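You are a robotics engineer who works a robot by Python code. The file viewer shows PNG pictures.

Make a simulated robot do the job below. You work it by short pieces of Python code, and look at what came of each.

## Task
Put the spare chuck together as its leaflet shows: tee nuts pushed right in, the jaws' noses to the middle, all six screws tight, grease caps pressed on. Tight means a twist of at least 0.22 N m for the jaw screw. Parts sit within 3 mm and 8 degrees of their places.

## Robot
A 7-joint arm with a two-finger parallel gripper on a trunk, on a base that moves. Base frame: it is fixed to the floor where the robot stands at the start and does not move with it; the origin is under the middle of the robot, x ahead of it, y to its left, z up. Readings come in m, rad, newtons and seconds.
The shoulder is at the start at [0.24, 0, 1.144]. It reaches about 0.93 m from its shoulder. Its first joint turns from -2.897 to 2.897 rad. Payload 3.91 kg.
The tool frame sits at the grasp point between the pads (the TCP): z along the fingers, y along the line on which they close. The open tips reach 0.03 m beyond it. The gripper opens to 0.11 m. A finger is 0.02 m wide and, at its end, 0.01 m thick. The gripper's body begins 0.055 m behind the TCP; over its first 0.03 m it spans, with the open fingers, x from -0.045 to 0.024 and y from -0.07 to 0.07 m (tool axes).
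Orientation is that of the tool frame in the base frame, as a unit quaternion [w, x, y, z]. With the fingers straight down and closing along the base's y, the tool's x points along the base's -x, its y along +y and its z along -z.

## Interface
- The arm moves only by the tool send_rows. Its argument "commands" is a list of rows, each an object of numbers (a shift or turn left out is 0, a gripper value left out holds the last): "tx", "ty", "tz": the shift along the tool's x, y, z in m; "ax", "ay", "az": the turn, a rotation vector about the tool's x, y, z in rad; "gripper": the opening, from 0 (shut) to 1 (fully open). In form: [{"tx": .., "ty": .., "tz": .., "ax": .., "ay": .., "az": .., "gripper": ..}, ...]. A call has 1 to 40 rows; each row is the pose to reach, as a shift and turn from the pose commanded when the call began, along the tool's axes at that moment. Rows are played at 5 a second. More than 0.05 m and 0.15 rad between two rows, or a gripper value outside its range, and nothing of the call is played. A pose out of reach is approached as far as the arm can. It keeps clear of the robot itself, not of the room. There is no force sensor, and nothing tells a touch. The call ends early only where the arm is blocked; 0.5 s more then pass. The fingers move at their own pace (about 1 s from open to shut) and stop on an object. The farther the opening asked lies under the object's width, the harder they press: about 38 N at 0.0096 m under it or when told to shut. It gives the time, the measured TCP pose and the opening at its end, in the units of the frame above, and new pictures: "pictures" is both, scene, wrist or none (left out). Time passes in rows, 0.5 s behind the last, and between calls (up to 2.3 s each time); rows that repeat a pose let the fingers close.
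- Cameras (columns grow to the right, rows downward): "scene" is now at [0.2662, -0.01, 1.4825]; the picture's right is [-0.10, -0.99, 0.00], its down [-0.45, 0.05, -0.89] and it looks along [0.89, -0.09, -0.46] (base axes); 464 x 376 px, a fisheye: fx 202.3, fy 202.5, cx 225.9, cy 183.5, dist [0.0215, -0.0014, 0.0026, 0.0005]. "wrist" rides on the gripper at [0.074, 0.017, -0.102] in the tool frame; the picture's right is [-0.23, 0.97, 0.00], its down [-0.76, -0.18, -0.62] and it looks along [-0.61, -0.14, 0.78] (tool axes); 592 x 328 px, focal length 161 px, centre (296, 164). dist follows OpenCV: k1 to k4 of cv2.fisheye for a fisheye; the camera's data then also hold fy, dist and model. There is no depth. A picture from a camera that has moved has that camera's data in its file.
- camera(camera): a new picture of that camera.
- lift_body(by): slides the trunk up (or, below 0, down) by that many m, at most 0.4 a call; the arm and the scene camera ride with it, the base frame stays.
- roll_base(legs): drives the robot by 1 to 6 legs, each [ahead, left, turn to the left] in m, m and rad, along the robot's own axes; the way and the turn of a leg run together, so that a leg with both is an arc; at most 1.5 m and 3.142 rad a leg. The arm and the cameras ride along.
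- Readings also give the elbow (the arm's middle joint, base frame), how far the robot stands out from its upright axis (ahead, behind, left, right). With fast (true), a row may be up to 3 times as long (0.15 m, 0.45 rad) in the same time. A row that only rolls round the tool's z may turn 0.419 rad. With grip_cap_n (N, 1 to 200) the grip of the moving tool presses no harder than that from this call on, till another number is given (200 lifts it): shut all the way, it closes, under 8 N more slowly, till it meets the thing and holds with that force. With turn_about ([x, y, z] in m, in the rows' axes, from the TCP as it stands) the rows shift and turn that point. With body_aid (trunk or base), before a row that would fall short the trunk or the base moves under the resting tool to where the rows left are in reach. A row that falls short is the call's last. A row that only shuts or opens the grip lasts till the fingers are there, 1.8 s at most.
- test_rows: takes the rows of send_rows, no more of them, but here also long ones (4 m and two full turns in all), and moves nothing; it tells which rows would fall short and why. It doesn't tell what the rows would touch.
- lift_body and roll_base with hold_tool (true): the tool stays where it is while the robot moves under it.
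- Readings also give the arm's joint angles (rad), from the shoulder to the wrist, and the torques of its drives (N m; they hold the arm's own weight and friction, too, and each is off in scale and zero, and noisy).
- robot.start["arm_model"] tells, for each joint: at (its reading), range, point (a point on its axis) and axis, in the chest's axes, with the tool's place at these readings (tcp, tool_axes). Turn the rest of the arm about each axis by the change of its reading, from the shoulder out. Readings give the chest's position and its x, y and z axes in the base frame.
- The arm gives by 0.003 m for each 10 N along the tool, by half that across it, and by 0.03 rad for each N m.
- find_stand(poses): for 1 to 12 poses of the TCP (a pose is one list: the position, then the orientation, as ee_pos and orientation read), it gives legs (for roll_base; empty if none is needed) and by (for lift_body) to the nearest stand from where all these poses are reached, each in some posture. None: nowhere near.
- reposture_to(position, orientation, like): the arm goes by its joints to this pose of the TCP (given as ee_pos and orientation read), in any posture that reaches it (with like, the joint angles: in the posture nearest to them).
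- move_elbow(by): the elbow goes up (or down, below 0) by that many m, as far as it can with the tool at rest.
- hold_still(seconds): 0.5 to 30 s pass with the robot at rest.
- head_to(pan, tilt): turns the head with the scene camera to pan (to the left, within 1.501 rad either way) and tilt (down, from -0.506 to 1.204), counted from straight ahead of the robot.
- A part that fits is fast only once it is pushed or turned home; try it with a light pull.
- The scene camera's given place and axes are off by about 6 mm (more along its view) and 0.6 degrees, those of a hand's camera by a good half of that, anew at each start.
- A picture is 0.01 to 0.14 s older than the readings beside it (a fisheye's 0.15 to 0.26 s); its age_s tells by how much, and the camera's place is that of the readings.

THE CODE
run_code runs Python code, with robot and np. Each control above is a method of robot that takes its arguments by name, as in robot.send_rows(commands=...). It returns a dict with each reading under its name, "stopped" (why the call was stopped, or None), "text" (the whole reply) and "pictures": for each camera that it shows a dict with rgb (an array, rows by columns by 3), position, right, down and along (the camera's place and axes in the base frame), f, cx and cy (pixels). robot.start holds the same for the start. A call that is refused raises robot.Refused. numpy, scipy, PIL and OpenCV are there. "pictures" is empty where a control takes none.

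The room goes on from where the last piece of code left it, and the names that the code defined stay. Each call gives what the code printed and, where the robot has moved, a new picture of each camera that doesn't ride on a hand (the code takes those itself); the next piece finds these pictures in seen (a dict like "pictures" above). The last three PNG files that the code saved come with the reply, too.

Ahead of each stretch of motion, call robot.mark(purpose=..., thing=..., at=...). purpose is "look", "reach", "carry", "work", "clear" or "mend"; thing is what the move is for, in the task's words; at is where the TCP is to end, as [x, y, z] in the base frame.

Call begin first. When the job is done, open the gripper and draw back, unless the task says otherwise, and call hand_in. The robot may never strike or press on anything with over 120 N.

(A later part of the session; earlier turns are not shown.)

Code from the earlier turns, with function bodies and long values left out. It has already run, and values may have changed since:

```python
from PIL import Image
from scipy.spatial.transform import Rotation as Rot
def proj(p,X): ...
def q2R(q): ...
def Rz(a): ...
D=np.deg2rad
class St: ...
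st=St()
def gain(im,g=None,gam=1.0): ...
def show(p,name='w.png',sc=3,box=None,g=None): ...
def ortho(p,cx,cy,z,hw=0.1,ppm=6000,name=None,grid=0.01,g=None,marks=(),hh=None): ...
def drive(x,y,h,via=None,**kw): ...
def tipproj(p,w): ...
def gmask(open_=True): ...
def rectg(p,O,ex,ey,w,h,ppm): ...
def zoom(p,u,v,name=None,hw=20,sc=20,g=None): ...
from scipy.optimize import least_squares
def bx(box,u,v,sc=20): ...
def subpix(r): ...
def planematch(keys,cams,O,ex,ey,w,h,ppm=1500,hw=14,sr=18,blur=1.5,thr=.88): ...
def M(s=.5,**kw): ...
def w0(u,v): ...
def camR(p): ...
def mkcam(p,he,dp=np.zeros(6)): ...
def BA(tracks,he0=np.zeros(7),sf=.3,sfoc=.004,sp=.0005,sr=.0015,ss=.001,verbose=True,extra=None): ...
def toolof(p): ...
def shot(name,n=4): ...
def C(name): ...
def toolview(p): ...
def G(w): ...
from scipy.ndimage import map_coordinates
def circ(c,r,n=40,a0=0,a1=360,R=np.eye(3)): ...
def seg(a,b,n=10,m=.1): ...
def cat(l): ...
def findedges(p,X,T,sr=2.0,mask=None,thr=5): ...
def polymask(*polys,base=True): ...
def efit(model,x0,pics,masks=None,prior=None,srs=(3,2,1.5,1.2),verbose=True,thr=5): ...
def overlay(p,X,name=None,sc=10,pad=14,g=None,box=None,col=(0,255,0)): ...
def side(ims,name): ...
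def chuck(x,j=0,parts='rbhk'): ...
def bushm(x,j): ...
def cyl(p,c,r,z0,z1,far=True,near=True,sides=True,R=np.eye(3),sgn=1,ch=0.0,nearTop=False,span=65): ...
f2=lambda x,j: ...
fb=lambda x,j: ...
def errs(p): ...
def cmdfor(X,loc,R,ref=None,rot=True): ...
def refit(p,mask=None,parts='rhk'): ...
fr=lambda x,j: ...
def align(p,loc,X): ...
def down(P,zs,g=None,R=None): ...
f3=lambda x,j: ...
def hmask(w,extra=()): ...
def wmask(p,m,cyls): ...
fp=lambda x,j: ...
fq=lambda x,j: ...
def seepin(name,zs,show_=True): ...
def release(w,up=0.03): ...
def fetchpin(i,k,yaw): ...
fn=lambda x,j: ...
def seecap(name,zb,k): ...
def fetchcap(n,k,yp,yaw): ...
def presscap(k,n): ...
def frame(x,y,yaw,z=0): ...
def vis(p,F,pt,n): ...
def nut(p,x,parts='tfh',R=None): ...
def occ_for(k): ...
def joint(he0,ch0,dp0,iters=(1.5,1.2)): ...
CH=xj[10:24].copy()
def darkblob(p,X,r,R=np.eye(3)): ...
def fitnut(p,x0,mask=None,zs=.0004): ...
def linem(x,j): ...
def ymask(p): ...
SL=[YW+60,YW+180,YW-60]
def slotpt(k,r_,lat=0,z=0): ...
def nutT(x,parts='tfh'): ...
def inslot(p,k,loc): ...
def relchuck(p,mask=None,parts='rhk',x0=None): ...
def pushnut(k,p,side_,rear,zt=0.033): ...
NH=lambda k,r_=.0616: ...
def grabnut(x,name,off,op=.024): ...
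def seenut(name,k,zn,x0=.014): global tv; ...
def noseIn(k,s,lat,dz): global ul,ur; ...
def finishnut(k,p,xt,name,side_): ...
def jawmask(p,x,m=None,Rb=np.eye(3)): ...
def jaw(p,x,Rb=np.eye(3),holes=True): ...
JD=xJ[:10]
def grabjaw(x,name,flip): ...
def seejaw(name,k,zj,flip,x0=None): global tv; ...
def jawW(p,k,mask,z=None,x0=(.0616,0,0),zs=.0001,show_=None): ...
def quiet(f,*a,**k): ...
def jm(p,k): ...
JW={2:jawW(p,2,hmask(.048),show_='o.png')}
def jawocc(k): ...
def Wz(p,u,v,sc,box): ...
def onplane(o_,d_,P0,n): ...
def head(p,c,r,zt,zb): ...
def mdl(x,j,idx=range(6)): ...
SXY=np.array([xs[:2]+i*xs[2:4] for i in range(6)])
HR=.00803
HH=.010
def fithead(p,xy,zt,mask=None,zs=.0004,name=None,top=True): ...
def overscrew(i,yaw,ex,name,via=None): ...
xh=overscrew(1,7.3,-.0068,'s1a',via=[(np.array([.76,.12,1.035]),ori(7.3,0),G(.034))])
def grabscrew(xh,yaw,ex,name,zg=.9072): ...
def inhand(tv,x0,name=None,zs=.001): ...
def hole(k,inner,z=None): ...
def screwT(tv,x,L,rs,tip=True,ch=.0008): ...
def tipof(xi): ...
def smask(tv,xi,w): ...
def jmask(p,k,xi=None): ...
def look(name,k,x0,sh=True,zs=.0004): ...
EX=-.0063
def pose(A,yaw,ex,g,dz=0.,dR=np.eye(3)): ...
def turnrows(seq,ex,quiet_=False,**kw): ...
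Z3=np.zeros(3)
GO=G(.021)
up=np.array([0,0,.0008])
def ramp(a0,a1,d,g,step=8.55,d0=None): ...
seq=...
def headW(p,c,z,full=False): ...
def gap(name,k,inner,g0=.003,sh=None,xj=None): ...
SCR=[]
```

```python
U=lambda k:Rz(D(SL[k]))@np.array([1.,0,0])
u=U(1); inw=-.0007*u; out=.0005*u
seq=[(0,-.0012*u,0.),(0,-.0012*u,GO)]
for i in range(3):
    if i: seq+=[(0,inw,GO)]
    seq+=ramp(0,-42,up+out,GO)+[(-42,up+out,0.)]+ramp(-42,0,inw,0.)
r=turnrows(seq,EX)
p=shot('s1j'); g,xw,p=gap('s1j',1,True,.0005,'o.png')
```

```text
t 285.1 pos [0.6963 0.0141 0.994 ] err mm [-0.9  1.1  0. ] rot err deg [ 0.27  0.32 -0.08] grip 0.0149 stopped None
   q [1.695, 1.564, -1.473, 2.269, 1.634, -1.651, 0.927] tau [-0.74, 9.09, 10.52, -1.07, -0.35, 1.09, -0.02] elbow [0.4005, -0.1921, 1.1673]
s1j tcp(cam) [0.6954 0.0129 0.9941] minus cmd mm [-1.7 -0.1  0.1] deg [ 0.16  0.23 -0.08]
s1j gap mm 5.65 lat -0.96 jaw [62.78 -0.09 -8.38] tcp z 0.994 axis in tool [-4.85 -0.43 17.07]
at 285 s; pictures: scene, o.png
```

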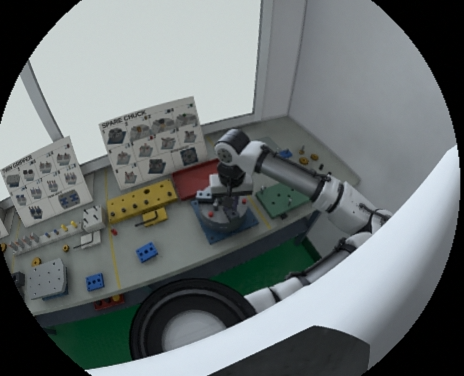

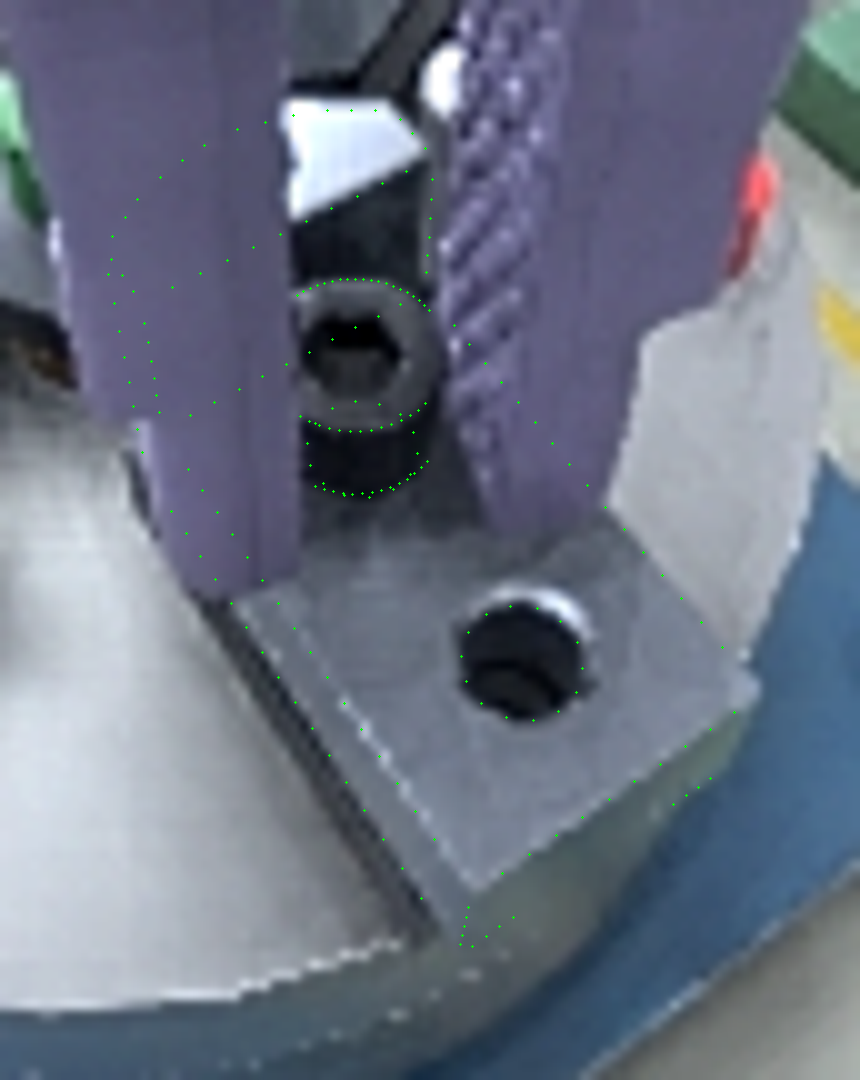

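```python
GW=G(.023)
turnrows([(0,Z3,GW)],EX); pa=shot('s1k')
turnrows(ramp(0,-42,up+.0012*u,GW),EX); pb=shot('s1l')
def gap2(names,k,inner,g0=.003,sh='o.png',prj=.0003):
    ps=[quiet(refit,C(n),jmask(C(n),k),'rk') for n in names]; s=-1 if inner else 1
    ms=[];mh=[]
    for p in ps:
        m=hmask(p['gw']+.002); mh.append(m)
        for kk,inn in set(SCR+[(k,inner)]):
            if kk==k: m=wmask(p,m,[(hole(kk,inn),.0105,CH[8]+JD[3],CH[8]+JD[3]+HH+(g0+.002 if inn==inner else .001))])
        ms.append(jawmask(p,np.r_[slotpt(k,.0616)[:2],D(SL[k]),CH[8]],m))
    n=len(ps); z0=CH[8]+JD[3]+HH
    def f(x,j):
        sh_=x[7+3*(j%n):10+3*(j%n)]; p=ps[j%n]
        if j<n: X,T=jaw(p,np.r_[slotpt(k,x[0],x[1])[:2],D(SL[k])+x[2],CH[8]+x[3],JD])
        else: X,T=cyl(p,slotpt(k,x[4],x[5])[:2],HR-.0001,z0+x[6],z0+x[6]-HH,nearTop=True,span=50)
        return X+sh_,T
    x0=np.r_[JW[k][:3],0,JW[k][0]+s*JD[5],JW[k][1],g0,np.zeros(3*n)]
    x=quiet(efit,f,x0,ps+ps,ms+mh,prior=[.003,.002,.02,.0003,.003,.002,.005]+[prj]*(3*n),srs=(3,2.5,2,1.5,1.2))
    print(names,'jaw r,lat,yaw,z',np.round(x[:4]*1e3,2),'head r,lat',np.round(x[4:6]*1e3,2),'gap %.2f'%((x[6]-x[3])*1e3),'head-hole',np.round((x[4]-x[0]-s*JD[5])*1e3,2),'shifts',np.round(x[7:]*1e3,1))
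    for p in ps: print('   head in tool',np.round(p['R'].T@(np.r_[slotpt(k,x[4],x[5])[:2],z0+x[6]]-p['tcp'])*1e3,2))
    if sh: side([overlay(ps[j],np.vstack([f(x,j)[0],f(x,j+n)[0]]),None,sc=10,pad=6) for j in range(n)],sh)
    return x
x2=gap2(['s1k','s1l'],1,True,.004)
```

```text
t 285.8 pos [0.6967 0.0144 0.9943] err mm [-0.5  1.4  0.3] rot err deg [-0.15 -0.33 -0.19] grip 0.0233 stopped None
   q [1.696, 1.564, -1.473, 2.271, 1.627, -1.648, 0.929] tau [1.1, 9.0, 9.83, -0.21, 0.01, 0.13, -0.07] elbow [0.3982, -0.1932, 1.1675]
s1k tcp(cam) [0.6985 0.0133 0.9948] minus cmd mm [1.4 0.2 0.8] deg [ 0.01 -0.12 -0.14]
t 287.2 pos [0.6963 0.0088 0.9945] err mm [-0.3  0.4 -0.3] rot err deg [ 0.36 -0.02  0.32] grip 0.0233 stopped None
   q [1.702, 1.525, -1.456, 2.264, 1.613, -1.684, 0.173] tau [1.2, 9.21, 9.89, -0.3, 0.03, -0.14, -0.03] elbow [0.3995, -0.1944, 1.1531]
s1l tcp(cam) [0.6975 0.0095 0.9937] minus cmd mm [ 0.9  1.1 -1.1] deg [ 0.25 -0.07  0.31]
['s1k', 's1l'] jaw r,lat,yaw,z [62.97  0.01 -1.23  1.03] head r,lat [50.12 -0.16] gap 3.36 head-hole -0.5 shifts [ 0.1  0.4  0.6 -0.1 -0.4  0.4]
   head in tool [-3.74 -0.24 18.55]
   head in tool [-4.63  0.62 18.47]
at 287 s; pictures: scene, o.png
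```

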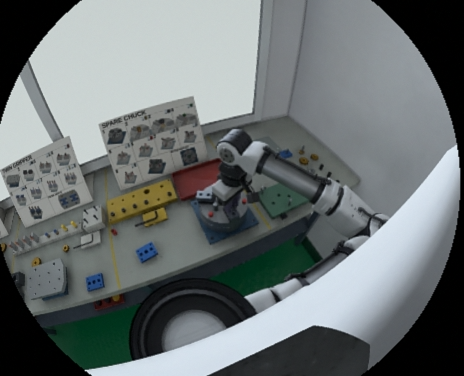

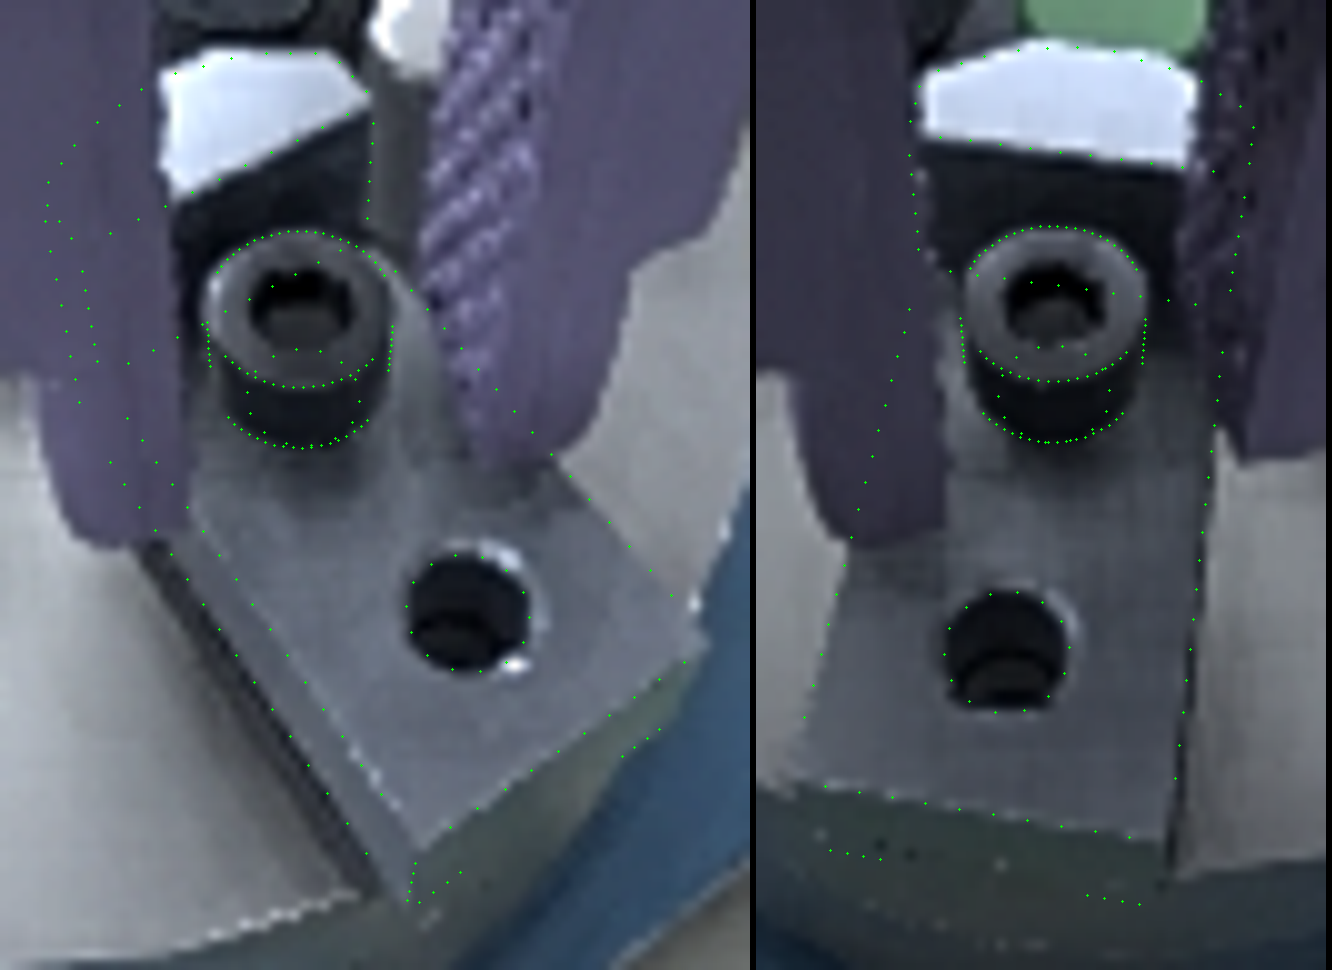

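```python
hi=np.array([0,0,.0017])+.0014*u; lo=hi+[0,0,-.0032]
seq=[(0,hi,GW),(0,hi,0.),(0,lo,0.)]+ramp(0,42,lo,0.)
r=turnrows(seq,EX); pa=shot('s1m')
back=np.array([0,0,.0032]); seq=[]
for i in range(2): seq+=[(0,Z3,GO)]+ramp(0,-42,back,GO)+[(-42,back,0.),(-42,Z3,0.)]+ramp(-42,0,Z3,0.)
r=turnrows(seq,EX)
turnrows([(0,Z3,GW)],EX); pa=shot('s1n')
turnrows(ramp(0,-42,back,GW),EX); pb=shot('s1o')
x2=gap2(['s1n','s1o'],1,True,.003)
```

```text
t 289.6 pos [0.6943 0.0134 0.9958] err mm [-0.3  0.7  2.5] rot err deg [0.35 0.08 0.26] grip 0.0131 stopped None
   q [1.698, 1.518, -1.449, 2.276, 1.616, -1.696, 0.922] tau [-0.25, 9.09, 7.96, -1.11, -0.26, 0.5, -0.06] elbow [0.4019, -0.1908, 1.152]
s1m tcp(cam) [0.6936 0.0135 0.9953] minus cmd mm [-1.   0.8  2. ] deg [0.25 0.17 0.24]
t 297.8 pos [0.6937 0.0139 0.9965] err mm [-0.9  1.2  3.2] rot err deg [-0.11  0.01  0.04] grip 0.0131 stopped None
   q [1.684, 1.433, -1.407, 2.279, 1.571, -1.785, 0.932] tau [-0.17, 8.06, 6.57, -0.62, -0.58, 0.76, -0.08] elbow [0.406, -0.1869, 1.1228]
t 298.6 pos [0.6949 0.0131 0.9926] err mm [ 0.3  0.4 -0.7] rot err deg [-0.01 -0.11  0.04] grip 0.0231 stopped None
   q [1.686, 1.429, -1.412, 2.279, 1.564, -1.782, 0.929] tau [0.76, 9.04, 9.29, -0.22, 0.01, 0.01, -0.07] elbow [0.4047, -0.188, 1.1228]
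s1n tcp(cam) [0.6955 0.0134 0.993 ] minus cmd mm [ 0.9  0.7 -0.3] deg [-0.06 -0.08  0.16]
t 300.0 pos [0.6951 0.009  0.9954] err mm [-0.1  0.8 -1.1] rot err deg [0.22 0.06 0.21] grip 0.0231 stopped None
   q [1.698, 1.491, -1.428, 2.265, 1.604, -1.73, 0.176] tau [1.23, 9.65, 9.95, -0.03, 0.16, -0.14, -0.05] elbow [0.399, -0.1913, 1.139]
s1o tcp(cam) [0.6967 0.0093 0.9949] minus cmd mm [ 1.5  1.1 -1.6] deg [0.18 0.08 0.32]
['s1n', 's1o'] jaw r,lat,yaw,z [63.14  0.12  6.62  0.98] head r,lat [50.45 -0.16] gap 3.11 head-hole -0.34 shifts [ 0.   0.5  0.3 -0.  -0.5  0.6]
   head in tool [-6.42  0.34 17.56]
   head in tool [-6.19  0.12 20.21]
at 300 s; pictures: scene, o.png
```

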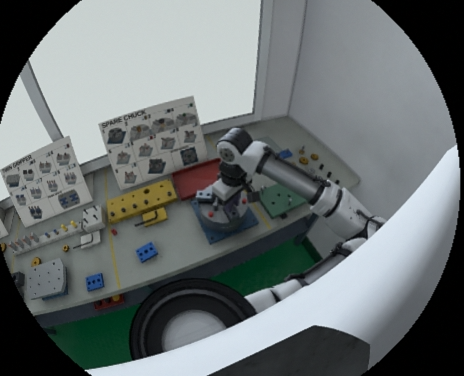

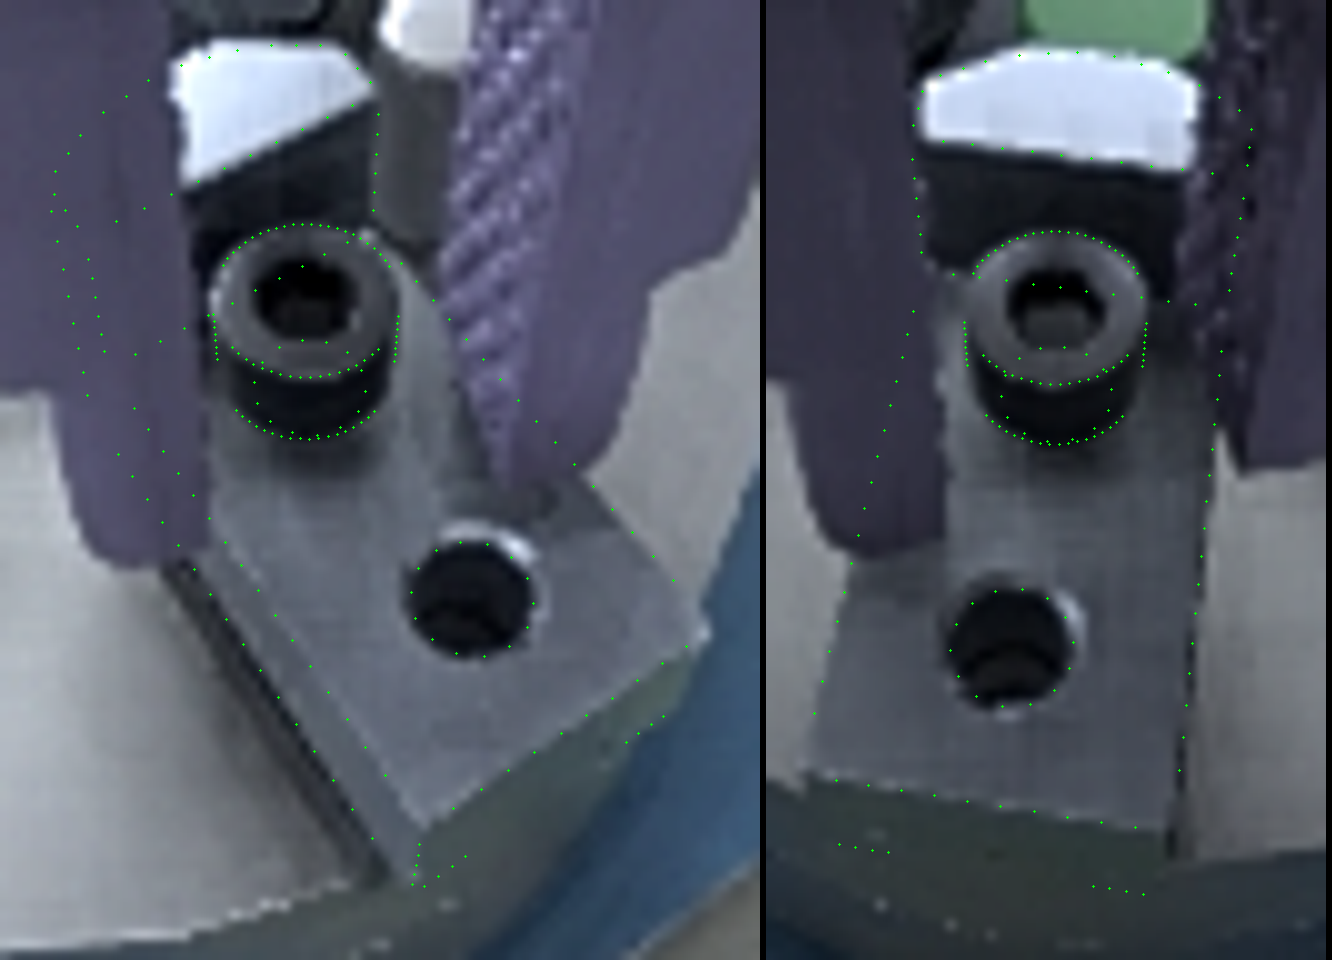

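```python
dn=np.array([0,0,-.002])
r=turnrows([(0,dn,GW),(0,dn,0.)],EX); pa=shot('s1p')
r=turnrows([(0,[0,0,.002],0.),(0,[0,0,.0045],0.)],EX); pb=shot('s1q')
for n in('s1p','s1q'): gap(n,1,True,.004)
side([overlay(C(n),hole(1,True)[None],None,sc=10,box=(255,75,335,175)) for n in('s1p','s1q')],'o.png')
```

```text
t 300.9 pos [0.694  0.0086 0.9938] err mm [-1.2  0.4 -0.7] rot err deg [ 0.14 -0.08  0.21] grip 0.0152 stopped None
   q [1.7, 1.489, -1.431, 2.267, 1.599, -1.728, 0.176] tau [-0.11, 9.55, 9.76, -0.07, 0.14, 0.17, -0.04] elbow [0.399, -0.1913, 1.139]
s1p tcp(cam) [0.6948 0.0096 0.9934] minus cmd mm [-0.5  1.4 -1.1] deg [0.09 0.02 0.16]
t 301.5 pos [0.6941 0.0084 0.9941] err mm [-1.1  0.2 -4.9] rot err deg [0.16 0.28 0.1 ] grip 0.0151 stopped None
   q [1.703, 1.52, -1.445, 2.265, 1.616, -1.698, 0.175] tau [-0.66, 10.78, 14.39, -0.6, 0.22, 0.12, -0.07] elbow [0.3968, -0.1935, 1.1528]
s1q tcp(cam) [0.6961 0.0086 0.9937] minus cmd mm [ 0.8  0.3 -5.3] deg [0.24 0.24 0.21]
s1p gap mm 4.30 lat -0.81 jaw [ 62.67   0.44 -15.19] tcp z 0.994 axis in tool [-6.49 -0.52 18.44]
s1q gap mm 4.86 lat -0.58 jaw [ 62.64   0.59 -12.72] tcp z 0.9942 axis in tool [-6.41 -0.31 18.11]
at 302 s; pictures: scene, o.png
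```

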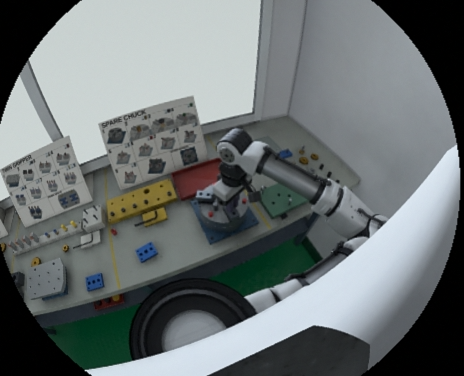

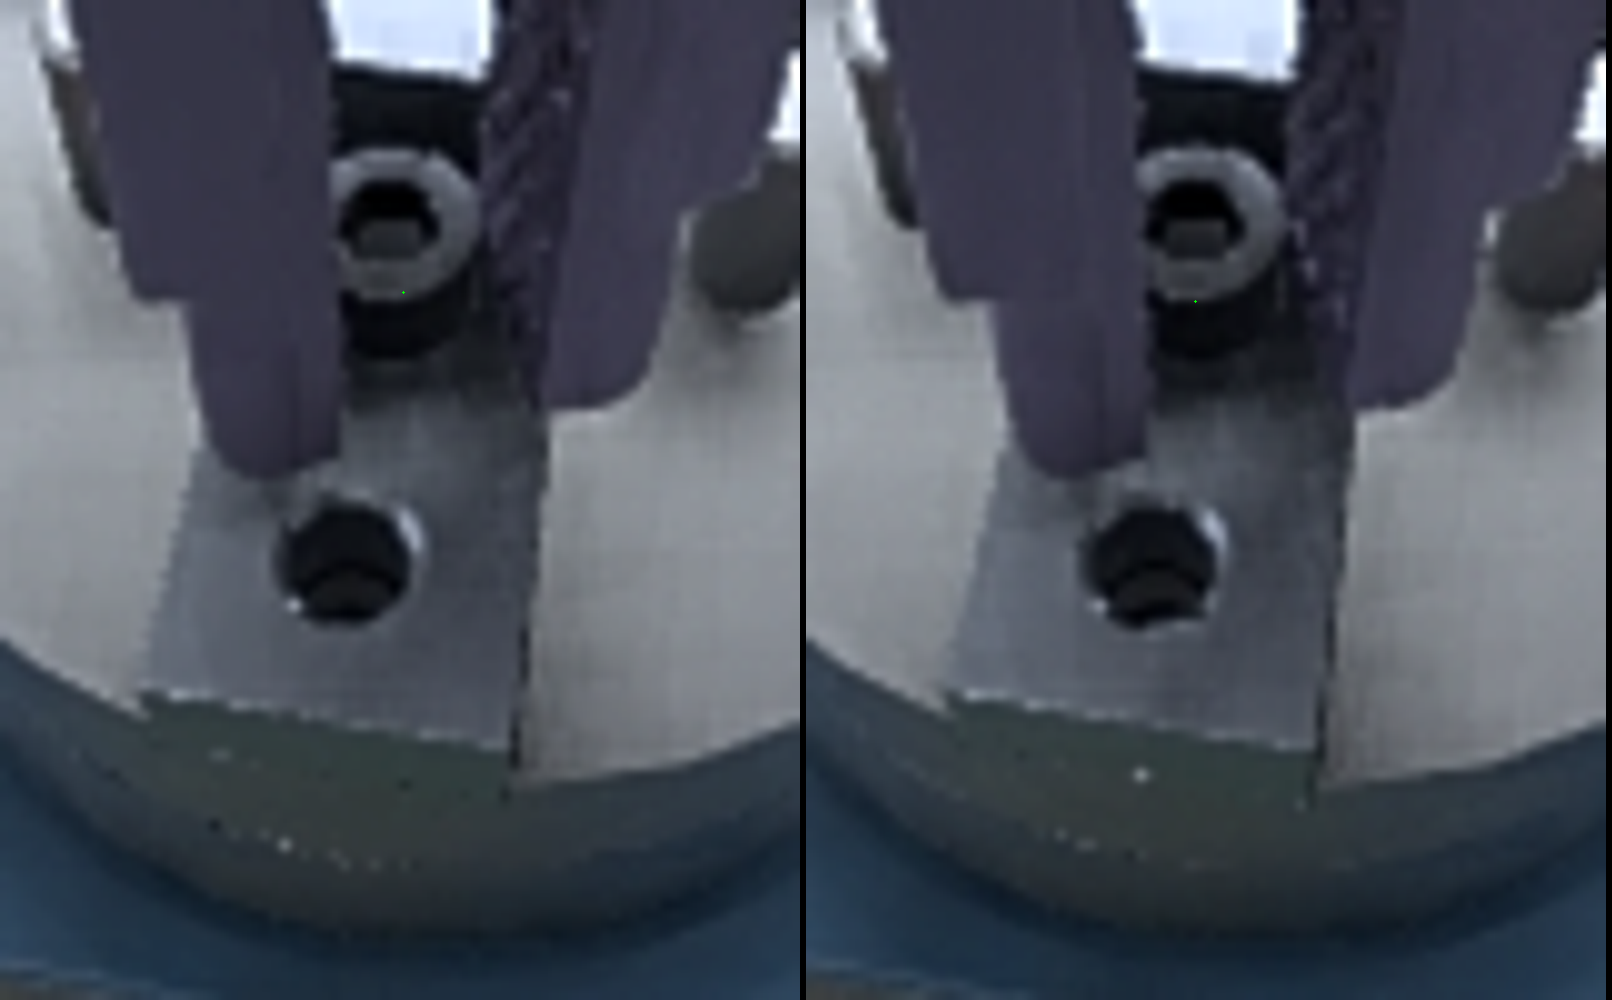

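```python
SW=42.5
d0=np.array([0,0,-.005]); inw=-.0012*u
seq=[(0,d0,0.)]+ramp(0,SW,d0+inw,0.)
for i in range(2): seq+=[(SW,d0+inw,GO)]+ramp(SW,0,d0+inw*.3,GO)+[(0,d0+inw*.3,0.)]+ramp(0,SW,d0+inw,0.)
r=turnrows(seq,EX)
def strokes(n,ex,sw,d=Z3,dg=Z3,go_=GO):
    "from the clockwise end, gripping: n times open, back (shift d), shut, turn (shift dg)"
    seq=[]; last=Z3
    for i in range(n):
        seq+=[(0,last,go_)]+ramp(0,-sw,d,go_)+[(-sw,d,0.)]+ramp(-sw,0,dg,0.); last=dg
    return turnrows(seq,ex)
r=strokes(3,EX,SW,d=.0006*u)
turnrows([(0,Z3,GW)],EX); pa=shot('s1r')
turnrows(ramp(0,-SW,.0006*u,GW),EX); pb=shot('s1s')
x2=gap2(['s1r','s1s'],1,True,.002)
```

```text
t 310.1 pos [0.6954 0.0139 0.9935] err mm [-0.4  1.  -0.5] rot err deg [ 0.09 -0.24  0.07] grip 0.0132 stopped None
   q [1.681, 1.428, -1.403, 2.276, 1.569, -1.787, 0.941] tau [-0.75, 8.69, 8.56, 0.21, 0.08, 0.17, -0.09] elbow [0.4059, -0.1921, 1.124]
t 321.1 pos [0.6955 0.0135 0.993 ] err mm [-0.3  0.6 -1. ] rot err deg [0.   0.   0.07] grip 0.0132 stopped None
   q [1.676, 1.388, -1.389, 2.276, 1.546, -1.826, 0.937] tau [-0.12, 9.04, 9.74, 0.12, -0.02, 0.12, -0.05] elbow [0.4063, -0.1856, 1.1094]
t 321.8 pos [0.6955 0.0135 0.993 ] err mm [-0.3  0.6 -1. ] rot err deg [-0.01 -0.11  0.08] grip 0.0232 stopped None
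   q [1.676, 1.389, -1.389, 2.276, 1.545, -1.826, 0.937] tau [0.36, 9.02, 9.37, 0.04, 0.08, 0.03, -0.08] elbow [0.4063, -0.1856, 1.1094]
s1r tcp(cam) [0.6954 0.0135 0.9931] minus cmd mm [-0.4  0.6 -0.9] deg [-0.03 -0.02  0.01]
t 323.3 pos [0.6966 0.0088 0.9934] err mm [ 0.8  0.5 -0.6] rot err deg [0.   0.   0.21] grip 0.0232 stopped None
   q [1.7, 1.491, -1.449, 2.269, 1.588, -1.716, 0.18] tau [0.64, 9.38, 9.6, -0.11, 0.0, -0.09, -0.02] elbow [0.3985, -0.1907, 1.1445]
s1s tcp(cam) [0.6966 0.0087 0.9933] minus cmd mm [ 0.7  0.4 -0.7] deg [ 0.09 -0.01  0.13]
['s1r', 's1s'] jaw r,lat,yaw,z [63.1  -0.06  1.81  0.98] head r,lat [50.29  0.11] gap 1.75 head-hole -0.46 shifts [ 0.   0.4  0.2 -0.1 -0.4  0.8]
   head in tool [-5.47 -0.23 19.35]
   head in tool [-5.43 -0.55 19.6 ]
at 323 s; pictures: scene, o.png
```

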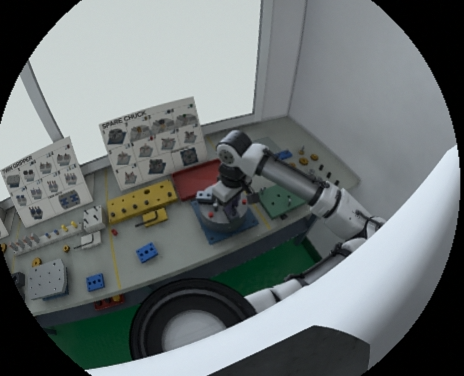

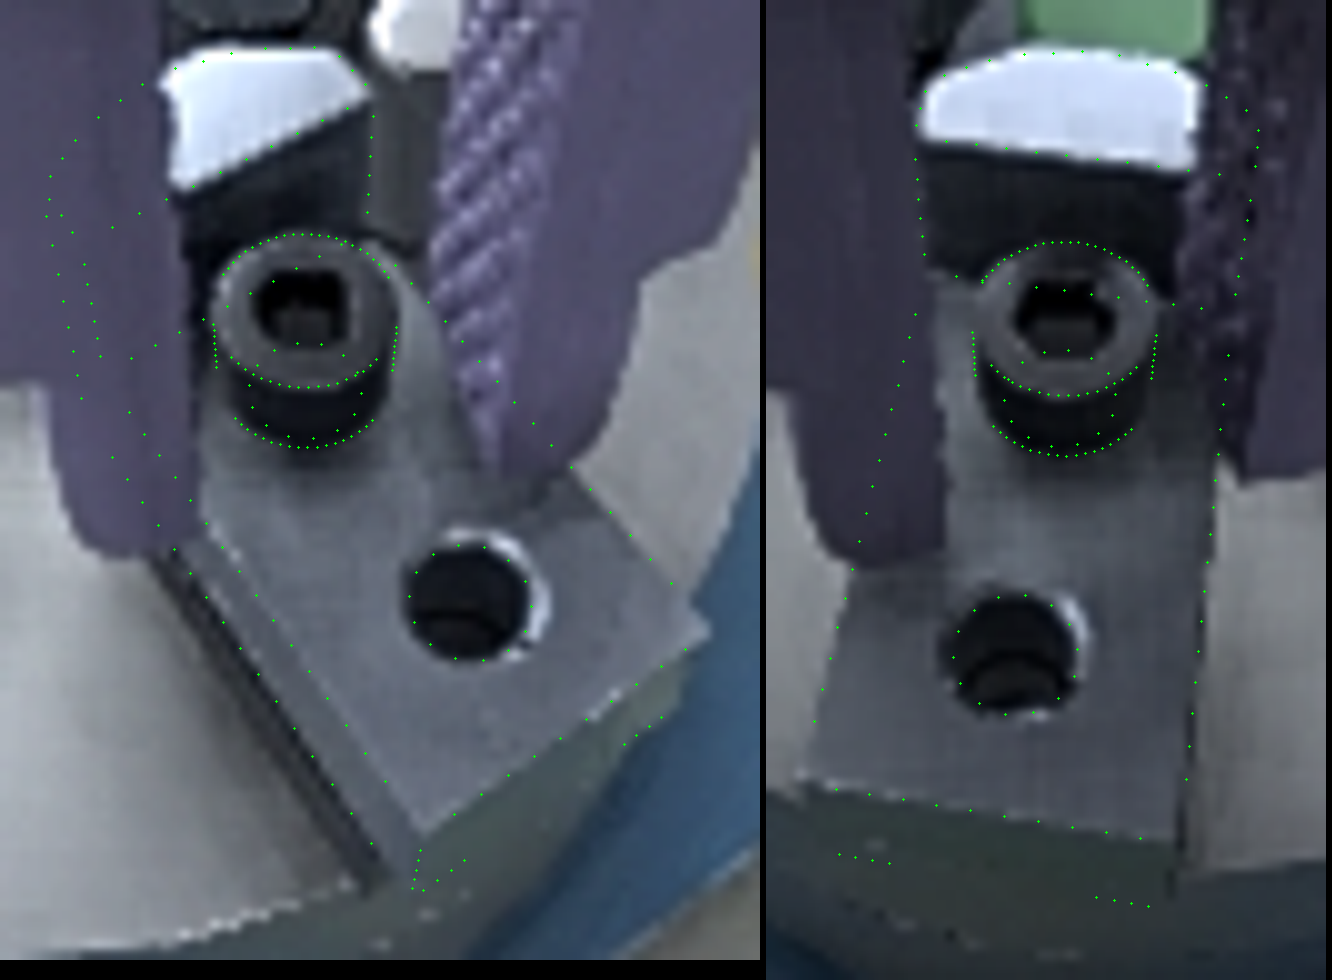

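```python
def tau7(): return st.r['joint torques'][6]+.055
def lag(): return np.rad2deg(Rot.from_matrix(q2R(st.r['orientation'])@st.R.T).as_rotvec()[2])
d0=np.array([0,0,-.0003])+.0003*u
seq=[(0,Z3,0.)]+ramp(0,SW,d0,0.)
for i in range(2): seq+=[(SW,d0,GO)]+ramp(SW,0,d0,GO)+[(0,d0,0.)]+ramp(0,SW,d0,0.)
r=turnrows(seq,EX); print(tau7(),lag())
for i in range(3):
    if abs(tau7())>.12: break
    r=strokes(3,EX,SW); print(tau7(),lag())
p=shot('s1t'); g,xw,p=gap('s1t',1,True,.0005,'o.png')
```

```text
t 332.3 pos [0.6956 0.0132 0.9941] err mm [0.7 0.4 0.4] rot err deg [-0.24 -0.09  0.07] grip 0.0134 stopped None
   q [1.693, 1.522, -1.438, 2.278, 1.616, -1.705, 0.939] tau [-0.44, 9.52, 9.63, -0.14, 0.08, 0.16, -0.06] elbow [0.4006, -0.1928, 1.1479]
-0.0049999999999999975 0.06709979554407215
t 343.4 pos [0.6951 0.0134 0.9936] err mm [ 0.2  0.6 -0.1] rot err deg [-0.24 -0.09 -0.05] grip 0.0133 stopped None
   q [1.691, 1.552, -1.407, 2.274, 1.658, -1.709, 0.942] tau [0.53, 9.1, 9.58, -0.51, 0.4, 0.37, -0.08] elbow [0.402, -0.1928, 1.1436]
-0.025 -0.04678517255164467
t 354.1 pos [0.6954 0.0143 0.9943] err mm [0.5 1.5 0.6] rot err deg [-0.05 -0.46 -0.16] grip 0.0131 stopped None
   q [1.705, 1.621, -1.436, 2.274, 1.693, -1.634, 0.937] tau [0.17, 8.78, 8.16, -1.15, 0.24, -0.11, -0.08] elbow [0.3958, -0.1909, 1.1691]
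-0.025 -0.16064334188224993
t 364.5 pos [0.6946 0.012  0.9923] err mm [-0.3 -0.8 -1.4] rot err deg [ 0.    0.   -0.05] grip 0.0132 stopped None
   q [1.703, 1.607, -1.443, 2.271, 1.679, -1.644, 0.934] tau [-0.27, 9.09, 9.08, -0.07, 0.88, -0.23, 0.04] elbow [0.396, -0.1939, 1.1667]
0.095 -0.04678525058347933
s1t tcp(cam) [0.6963 0.0127 0.9925] minus cmd mm [ 1.4 -0.  -1.2] deg [-0.02 -0.03 -0.11]
s1t gap mm -2.53 lat 0.84 jaw [62.85 -0.33 -6.64] tcp z 0.9925 axis in tool [-5.63  0.59 23.77]
at 364 s; pictures: scene, o.png
```

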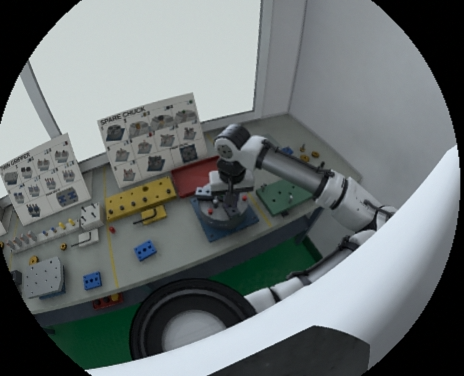

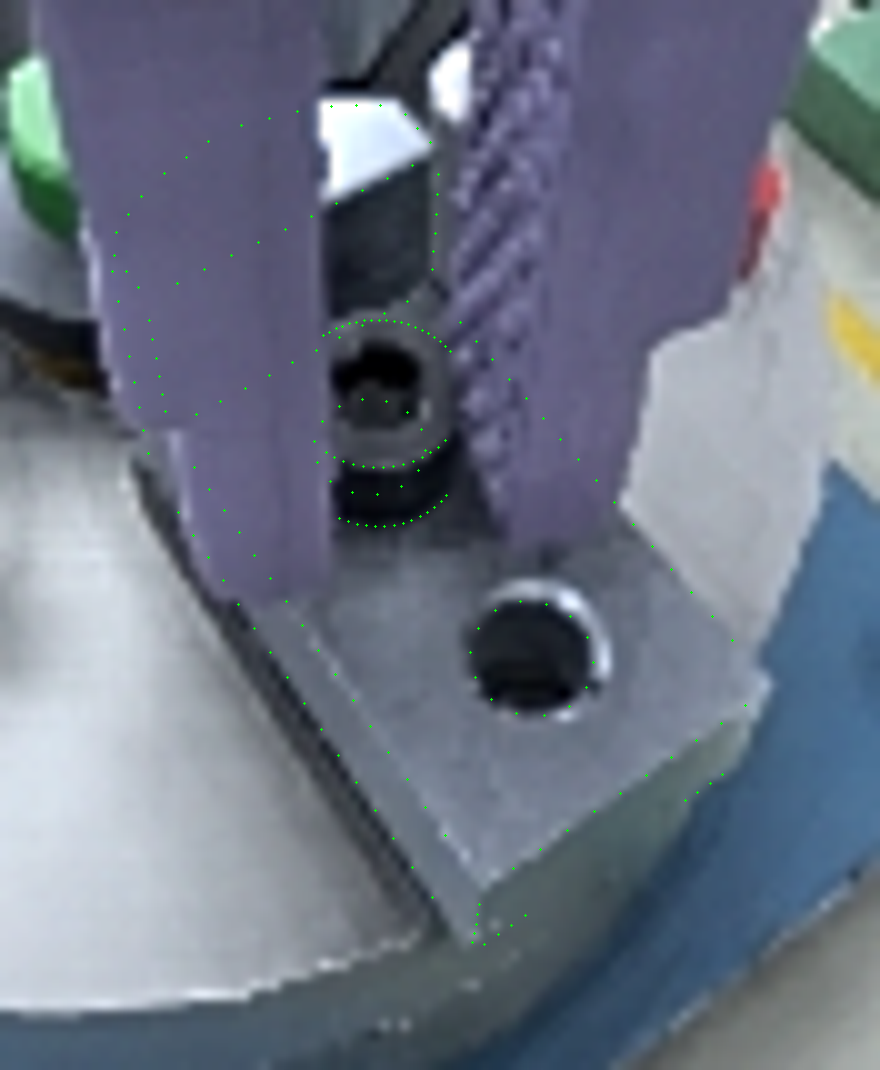

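```python
def tq(n=8):
    T=np.array([robot.camera(camera='wrist')['joint torques'] for i in range(n)]); print('tau',np.round(T.mean(0),3),'sd7',T[:,6].std().round(3)); return T[:,6].mean()+.055
print(tq())
r=strokes(1,EX,SW); print(tq(),lag())
p=shot('s1u'); g,xw,p=gap('s1u',1,True,.0,'o.png')
```

```text
Traceback (most recent call last):
  File "code132", line 3, in <module>
    print(tq())
          ~~^^
  File "code132", line 2, in tq
    T=np.array([robot.camera(camera='wrist')['joint torques'] for i in range(n)]); print('tau',np.round(T.mean(0),3),'sd7',T[:,6].std().round(3)); return T[:,6].mean()+.055
                ~~~~~~~~~~~~~~~~~~~~~~~~~~~~^^^^^^^^^^^^^^^^^
KeyError: 'joint torques'
at 364 s; pictures: none, as the robot has not moved
```

```python
print(robot.camera(camera='wrist').keys())
def tq(n=2):
    T=np.array([st.r['joint torques']]+[robot.hold_still(seconds=.5)['joint torques'] for i in range(n)]); print('tau7',T[:,6]); return T[:,6].mean()+.055
r=strokes(1,EX,SW); print(tq(),lag())
p=shot('s1u'); g,xw,p=gap('s1u',1,True,.0,'o.png')
```

```text
dict_keys(['stopped', 'text', 'taken', 'pictures'])
t 368.6 pos [0.6947 0.012  0.9924] err mm [-0.2 -0.8 -1.3] rot err deg [-0.13 -0.1   0.07] grip 0.0149 stopped None
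   q [1.702, 1.625, -1.424, 2.269, 1.702, -1.648, 0.93] tau [-1.04, 9.14, 9.09, -0.18, 1.01, 0.25, 0.12] elbow [0.3999, -0.1904, 1.1679]
tau7 [0.12 0.05 0.  ]
0.11166666666666666 0.06709986270784164
s1u tcp(cam) [0.6951 0.0135 0.9917] minus cmd mm [ 0.2  0.7 -2. ] deg [-0.21 -0.02 -0.18]
s1u gap mm -2.53 lat 0.88 jaw [62.7  -0.22 -3.61] tcp z 0.9923 axis in tool [-5.4   0.64 23.59]
at 370 s; pictures: scene, o.png
```

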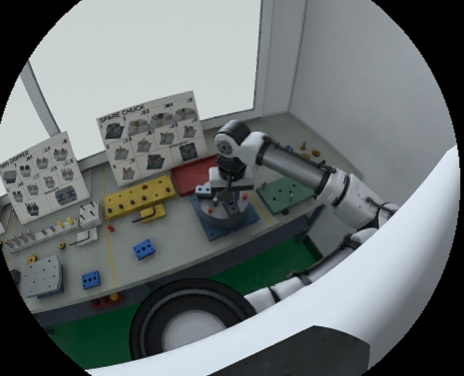

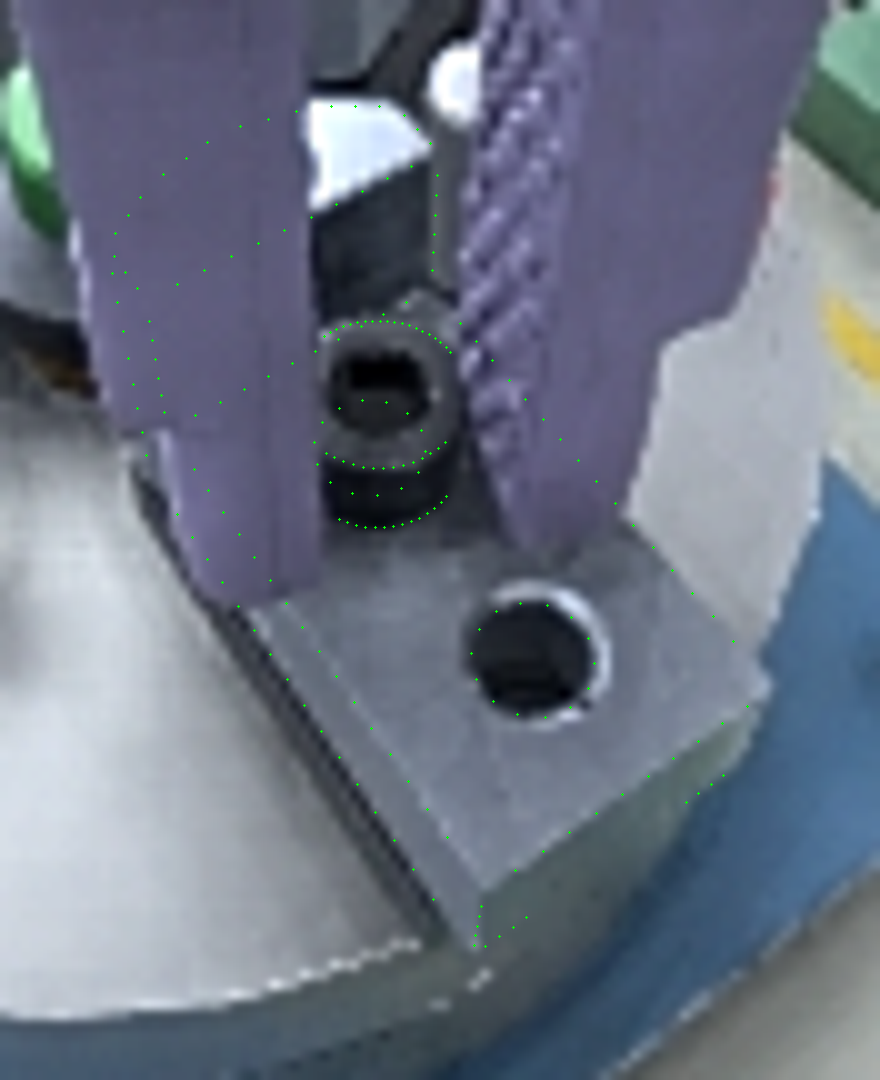

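```python
r=strokes(1,EX,SW); print(tau7(),lag())
p=shot('s1v',8); g,xw,p=gap('s1v',1,True,.0)
def topview(name,c,z,sz=.011,n=330):
    p=C(name); x=quiet(efit,lambda x,j:headW(p,x,z),c[:2],[p],None,prior=[.003,.003],srs=(3,2,1.5,1.2))
    g_=np.linspace(sz,-sz,n); X,Y=np.meshgrid(g_,g_,indexing='ij')
    uv=proj(p,np.stack([x[0]+X.ravel(),x[1]+Y.ravel(),np.full(n*n,z)],1))
    im=np.stack([map_coordinates(p['rgb'][...,c_].astype(float),[uv[:,1],uv[:,0]],order=3,mode='nearest') for c_ in range(3)],-1).reshape(n,n,3)
    return np.clip(im*2.6,0,255).astype(np.uint8)
side([topview(n,slotpt(1,.0505),.9712) for n in('s1t','s1u','s1v')],'o.png')
```

```text
t 373.7 pos [0.6945 0.0118 0.9924] err mm [-0.4 -1.  -1.3] rot err deg [-0.1   0.13  0.42] grip 0.0133 stopped None
   q [1.702, 1.609, -1.436, 2.269, 1.688, -1.649, 0.925] tau [-1.46, 9.05, 9.45, -0.45, 0.5, 0.79, 0.15] elbow [0.3992, -0.1923, 1.1654]
0.205 0.4216379672931309
s1v tcp(cam) [0.6955 0.0127 0.9925] minus cmd mm [ 0.6 -0.1 -1.2] deg [-0.08  0.04  0.44]
s1v gap mm -2.63 lat 1.04 jaw [62.79 -0.15 -4.22] tcp z 0.9926 axis in tool [-5.64  0.64 23.98]
at 374 s; pictures: scene, o.png
```

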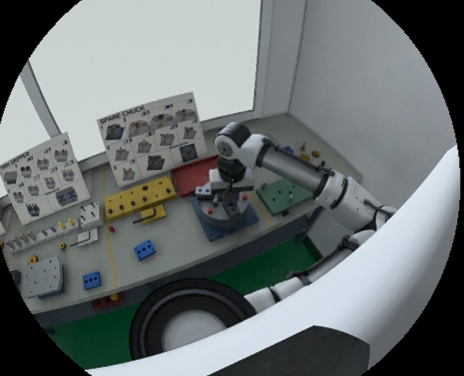

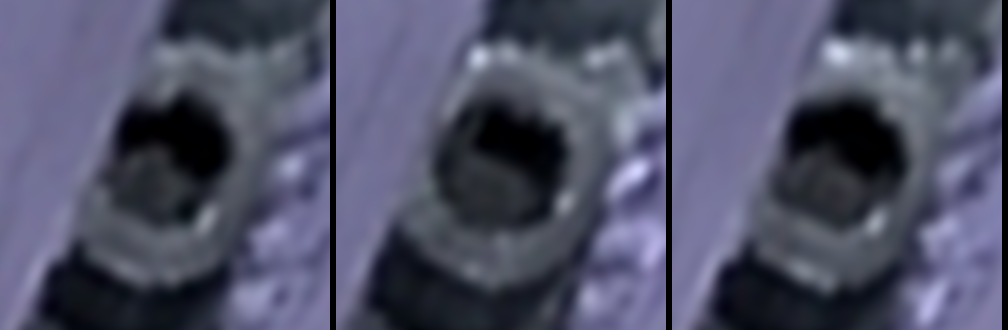

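```python
nm=['s1v']
for i in range(3):
    r=strokes(1,EX,SW); t7=tau7(); print('tau7',t7,'lag',lag())
    nm.append('s1w%d'%i); quiet(shot,nm[-1],8)
    if t7>.33: break
side([topview(n,slotpt(1,.0505),.9712) for n in nm],'o.png')
```

```text
t 377.4 pos [0.6947 0.0134 0.9932] err mm [-0.2  0.6 -0.5] rot err deg [-0.24 -0.09  0.07] grip 0.0132 stopped None
   q [1.702, 1.564, -1.468, 2.279, 1.628, -1.653, 0.935] tau [-0.36, 9.06, 9.76, -0.14, 0.29, 1.02, 0.11] elbow [0.397, -0.1914, 1.1648]
tau7 0.165 lag 0.06709979554407215
t 381.4 pos [0.6954 0.0133 0.9928] err mm [ 0.5  0.5 -0.9] rot err deg [-0.23  0.03  0.19] grip 0.0133 stopped None
   q [1.695, 1.522, -1.447, 2.276, 1.611, -1.7, 0.934] tau [0.37, 8.66, 9.52, 0.61, 0.77, -0.1, 0.09] elbow [0.4025, -0.1906, 1.1527]
tau7 0.145 lag 0.19396209463864458
t 385.2 pos [0.695  0.0134 0.993 ] err mm [ 0.1  0.6 -0.7] rot err deg [-0.04 -0.34  0.19] grip 0.0133 stopped None
   q [1.693, 1.478, -1.424, 2.278, 1.592, -1.738, 0.935] tau [-1.7, 8.6, 9.29, 0.33, 0.84, 0.51, 0.05] elbow [0.4009, -0.1913, 1.1375]
tau7 0.10500000000000001 lag 0.1939617716304767
at 385 s; pictures: scene, o.png
```

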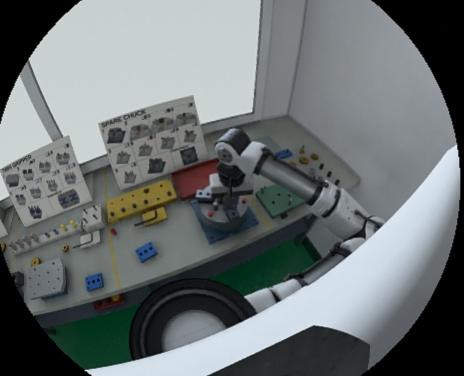

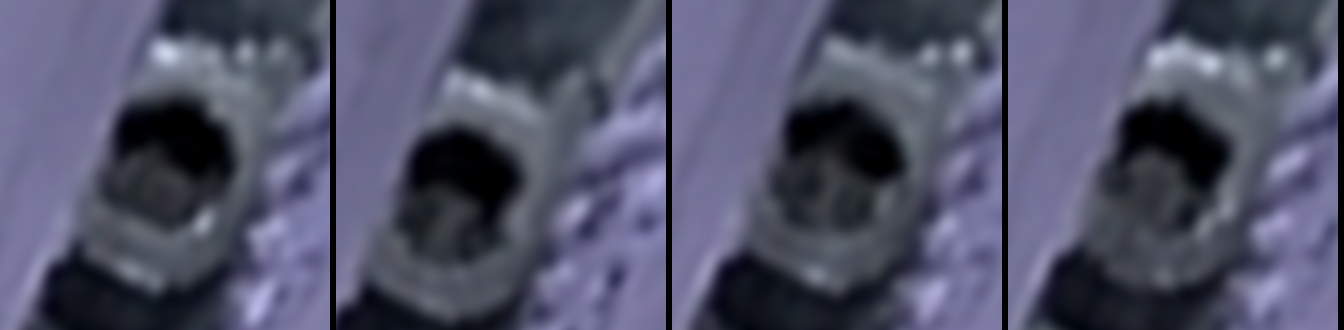

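```python
d=-.001*u
seq=[(0,Z3,GO)]+ramp(0,-25,d,GO)+[(-25,d,0.)]+[(a,d,0.) for a in(-22,-19,-17,-16,-15.3,-14.7,-14.2,-13.7)]
r=turnrows(seq,EX); print('tau7',tau7(),'lag',lag())
r=turnrows([(a,Z3,0.) for a in(.4,.8,1.2,1.6)],EX); print('tau7',tau7(),'lag',lag())
for i in range(2):
    st.r=robot.hold_still(seconds=.5); print(st.r['time'],tau7(),lag())
```

```text
t 389.3 pos [0.6953 0.0114 0.9938] err mm [-0.4 -0.   0.1] rot err deg [-0.11 -0.34 -0.08] grip 0.0143 stopped None
   q [1.691, 1.459, -1.414, 2.276, 1.581, -1.759, 0.696] tau [0.69, 8.84, 9.09, 0.49, 0.63, -0.33, -0.07] elbow [0.4007, -0.1878, 1.1301]
tau7 -0.015000000000000006 lag -0.07635289811242378
t 390.2 pos [0.6955 0.0115 0.9938] err mm [-0.2 -0.1  0.1] rot err deg [-0.12 -0.23  0.15] grip 0.0142 stopped None
   q [1.688, 1.459, -1.414, 2.272, 1.583, -1.761, 0.721] tau [-1.83, 9.22, 9.29, 0.39, 0.39, 0.7, -0.11] elbow [0.4042, -0.1877, 1.1306]
tau7 -0.055 lag 0.1485698922732216
390.7 -0.065 0.03398681239456249
391.2 -0.055 0.03398681239456249
at 391 s; pictures: scene
```

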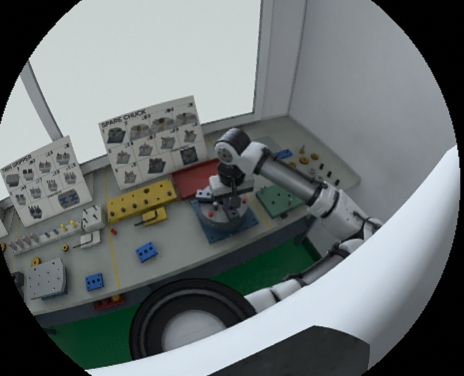

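```python
from scipy.ndimage import gaussian_filter
def hexfit(p,c,z,AF=.0084,dp=.0055,sig=.55,rad=.0068,angs=np.arange(0,60,3),free=False,ret=False,mask=None):
    uv=proj(p,circ(np.r_[c[:2],z],.0095)[0]); u0,v0=np.floor(uv.min(0)).astype(int); u1,v1=np.ceil(uv.max(0)).astype(int)+1
    S=5; uu,vv=np.meshgrid(u0-.5+(np.arange((u1-u0)*S)+.5)/S,v0-.5+(np.arange((v1-v0)*S)+.5)/S)
    # rays by a local inverse of proj
    g=np.array([[a,b] for a in np.linspace(-.013,.013,7) for b in np.linspace(-.013,.013,7)]); gu=proj(p,np.c_[g+c[:2],np.full(len(g),z)])
    F=lambda a,b:np.stack([np.ones_like(a),a,b,a*a,a*b,b*b],-1); um,vm=gu.mean(0)
    K=np.linalg.lstsq(F(gu[:,0]-um,gu[:,1]-vm),g,rcond=None)[0]; XY=F(uu-um,vv-vm)@K
    o=np.array(p['position']); dirs=(XY+c[:2]-o[:2])/(o[2]-z)
    im=p['rgb'][v0:v1,u0:u1].astype(float).mean(-1); Xc=XY[S//2::S,S//2::S]
    def inside(Q,a,af):
        d=np.max([np.abs(Q@[np.cos(a+k*np.pi/3),np.sin(a+k*np.pi/3)]) for k in range(3)],0); return np.clip((af/2-d)/.0002+.5,0,1)
    def res(x,a,sel,full=False):
        af,dd,sg=(x[2],x[3],x[4]*1e3) if len(x)>2 else (AF,dp,sig)
        t=inside(XY-x[:2],a,af); f=t*inside(XY+dirs*dd-x[:2],a,af-.0002)
        B=[gaussian_filter(b,sg*S)[S//2::S,S//2::S] for b in(1-t,f,t-f)]
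        B+=[B[0]*Xc[...,0]*100,B[0]*Xc[...,1]*100]
        A=np.stack([b[sel] for b in B],1); w=np.linalg.lstsq(A,im[sel],rcond=None)[0]
        return (np.stack(B,-1)@w,im,sel) if full else A@w-im[sel]
    x=np.zeros(2)
    mk=np.ones(im.shape,bool) if mask is None else mask[v0:v1,u0:u1]>0
    for it in range(2):
        sel=(np.linalg.norm(Xc-x,axis=-1)<rad)&mk; x=least_squares(res,x,args=(0.,sel),x_scale=1e-3,diff_step=None,loss='soft_l1',f_scale=5).x
    sel=(np.linalg.norm(Xc-x,axis=-1)<rad)&mk
    S_=[least_squares(res,np.r_[x,AF,dp,sig/1e3] if free else x,args=(D(a),sel),x_scale=1e-3,loss='soft_l1',f_scale=5) for a in angs]
    cs=np.array([s.cost for s in S_]); zc=(cs*np.exp(1j*D(angs*6.))).mean(); a=(np.rad2deg(np.angle(-zc))/6)%60
    b=S_[int(cs.argmin())]
    if ret: return a,2*abs(zc)/cs.mean(),b.x,res(b.x,D(a),sel,True)
    return a,2*abs(zc)/cs.mean(),b.x
ims=[]
for n,c,z in[('s1a',xh,.8874),('pg2',SXY[5],.888),('pg2',SXY[4],.888),('s1r',slotpt(1,.0503),.974),('s1s',slotpt(1,.0503),.974),('s1k',slotpt(1,.0503),.9755),('s1l',slotpt(1,.0503),.9755)]:
    p=C(n); c=quiet(efit,lambda x,j:headW(p,x,z),c[:2],[p],None,prior=[.003,.003],srs=(3,2,1.5,1.2))
    a,s,x,(m,im,sel)=hexfit(p,c,z,free=True,ret=True,angs=np.arange(0,60,10)); print(n,round(a,1),round(s,2),np.round(x*1e3,2))
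    ims.append(np.vstack([np.array(Image.fromarray(np.clip(i*2.5,0,255).astype(np.uint8)[::-1,::-1]).resize((260,260),Image.BICUBIC).convert('RGB')) for i in(im,m)]))
side(ims,'o.png')
```

```text
s1a 38.8 0.24 [0.19 0.16 8.33 5.28 0.53]
pg2 39.8 0.22 [ 0.45  0.62  8.08 18.92  0.37]
pg2 37.9 0.17 [0.35 0.29 7.98 4.83 0.35]
s1r 21.4 0.05 [0.33 0.3  8.12 5.81 0.47]
s1s 17.7 0.1 [-0.17  0.1   8.17  5.54  0.33]
s1k 47.1 0.08 [0.07 0.07 8.6  5.6  0.51]
s1l 43.3 0.05 [-0.06  0.02  8.25  5.59  0.52]
at 391 s; pictures: o.png
```

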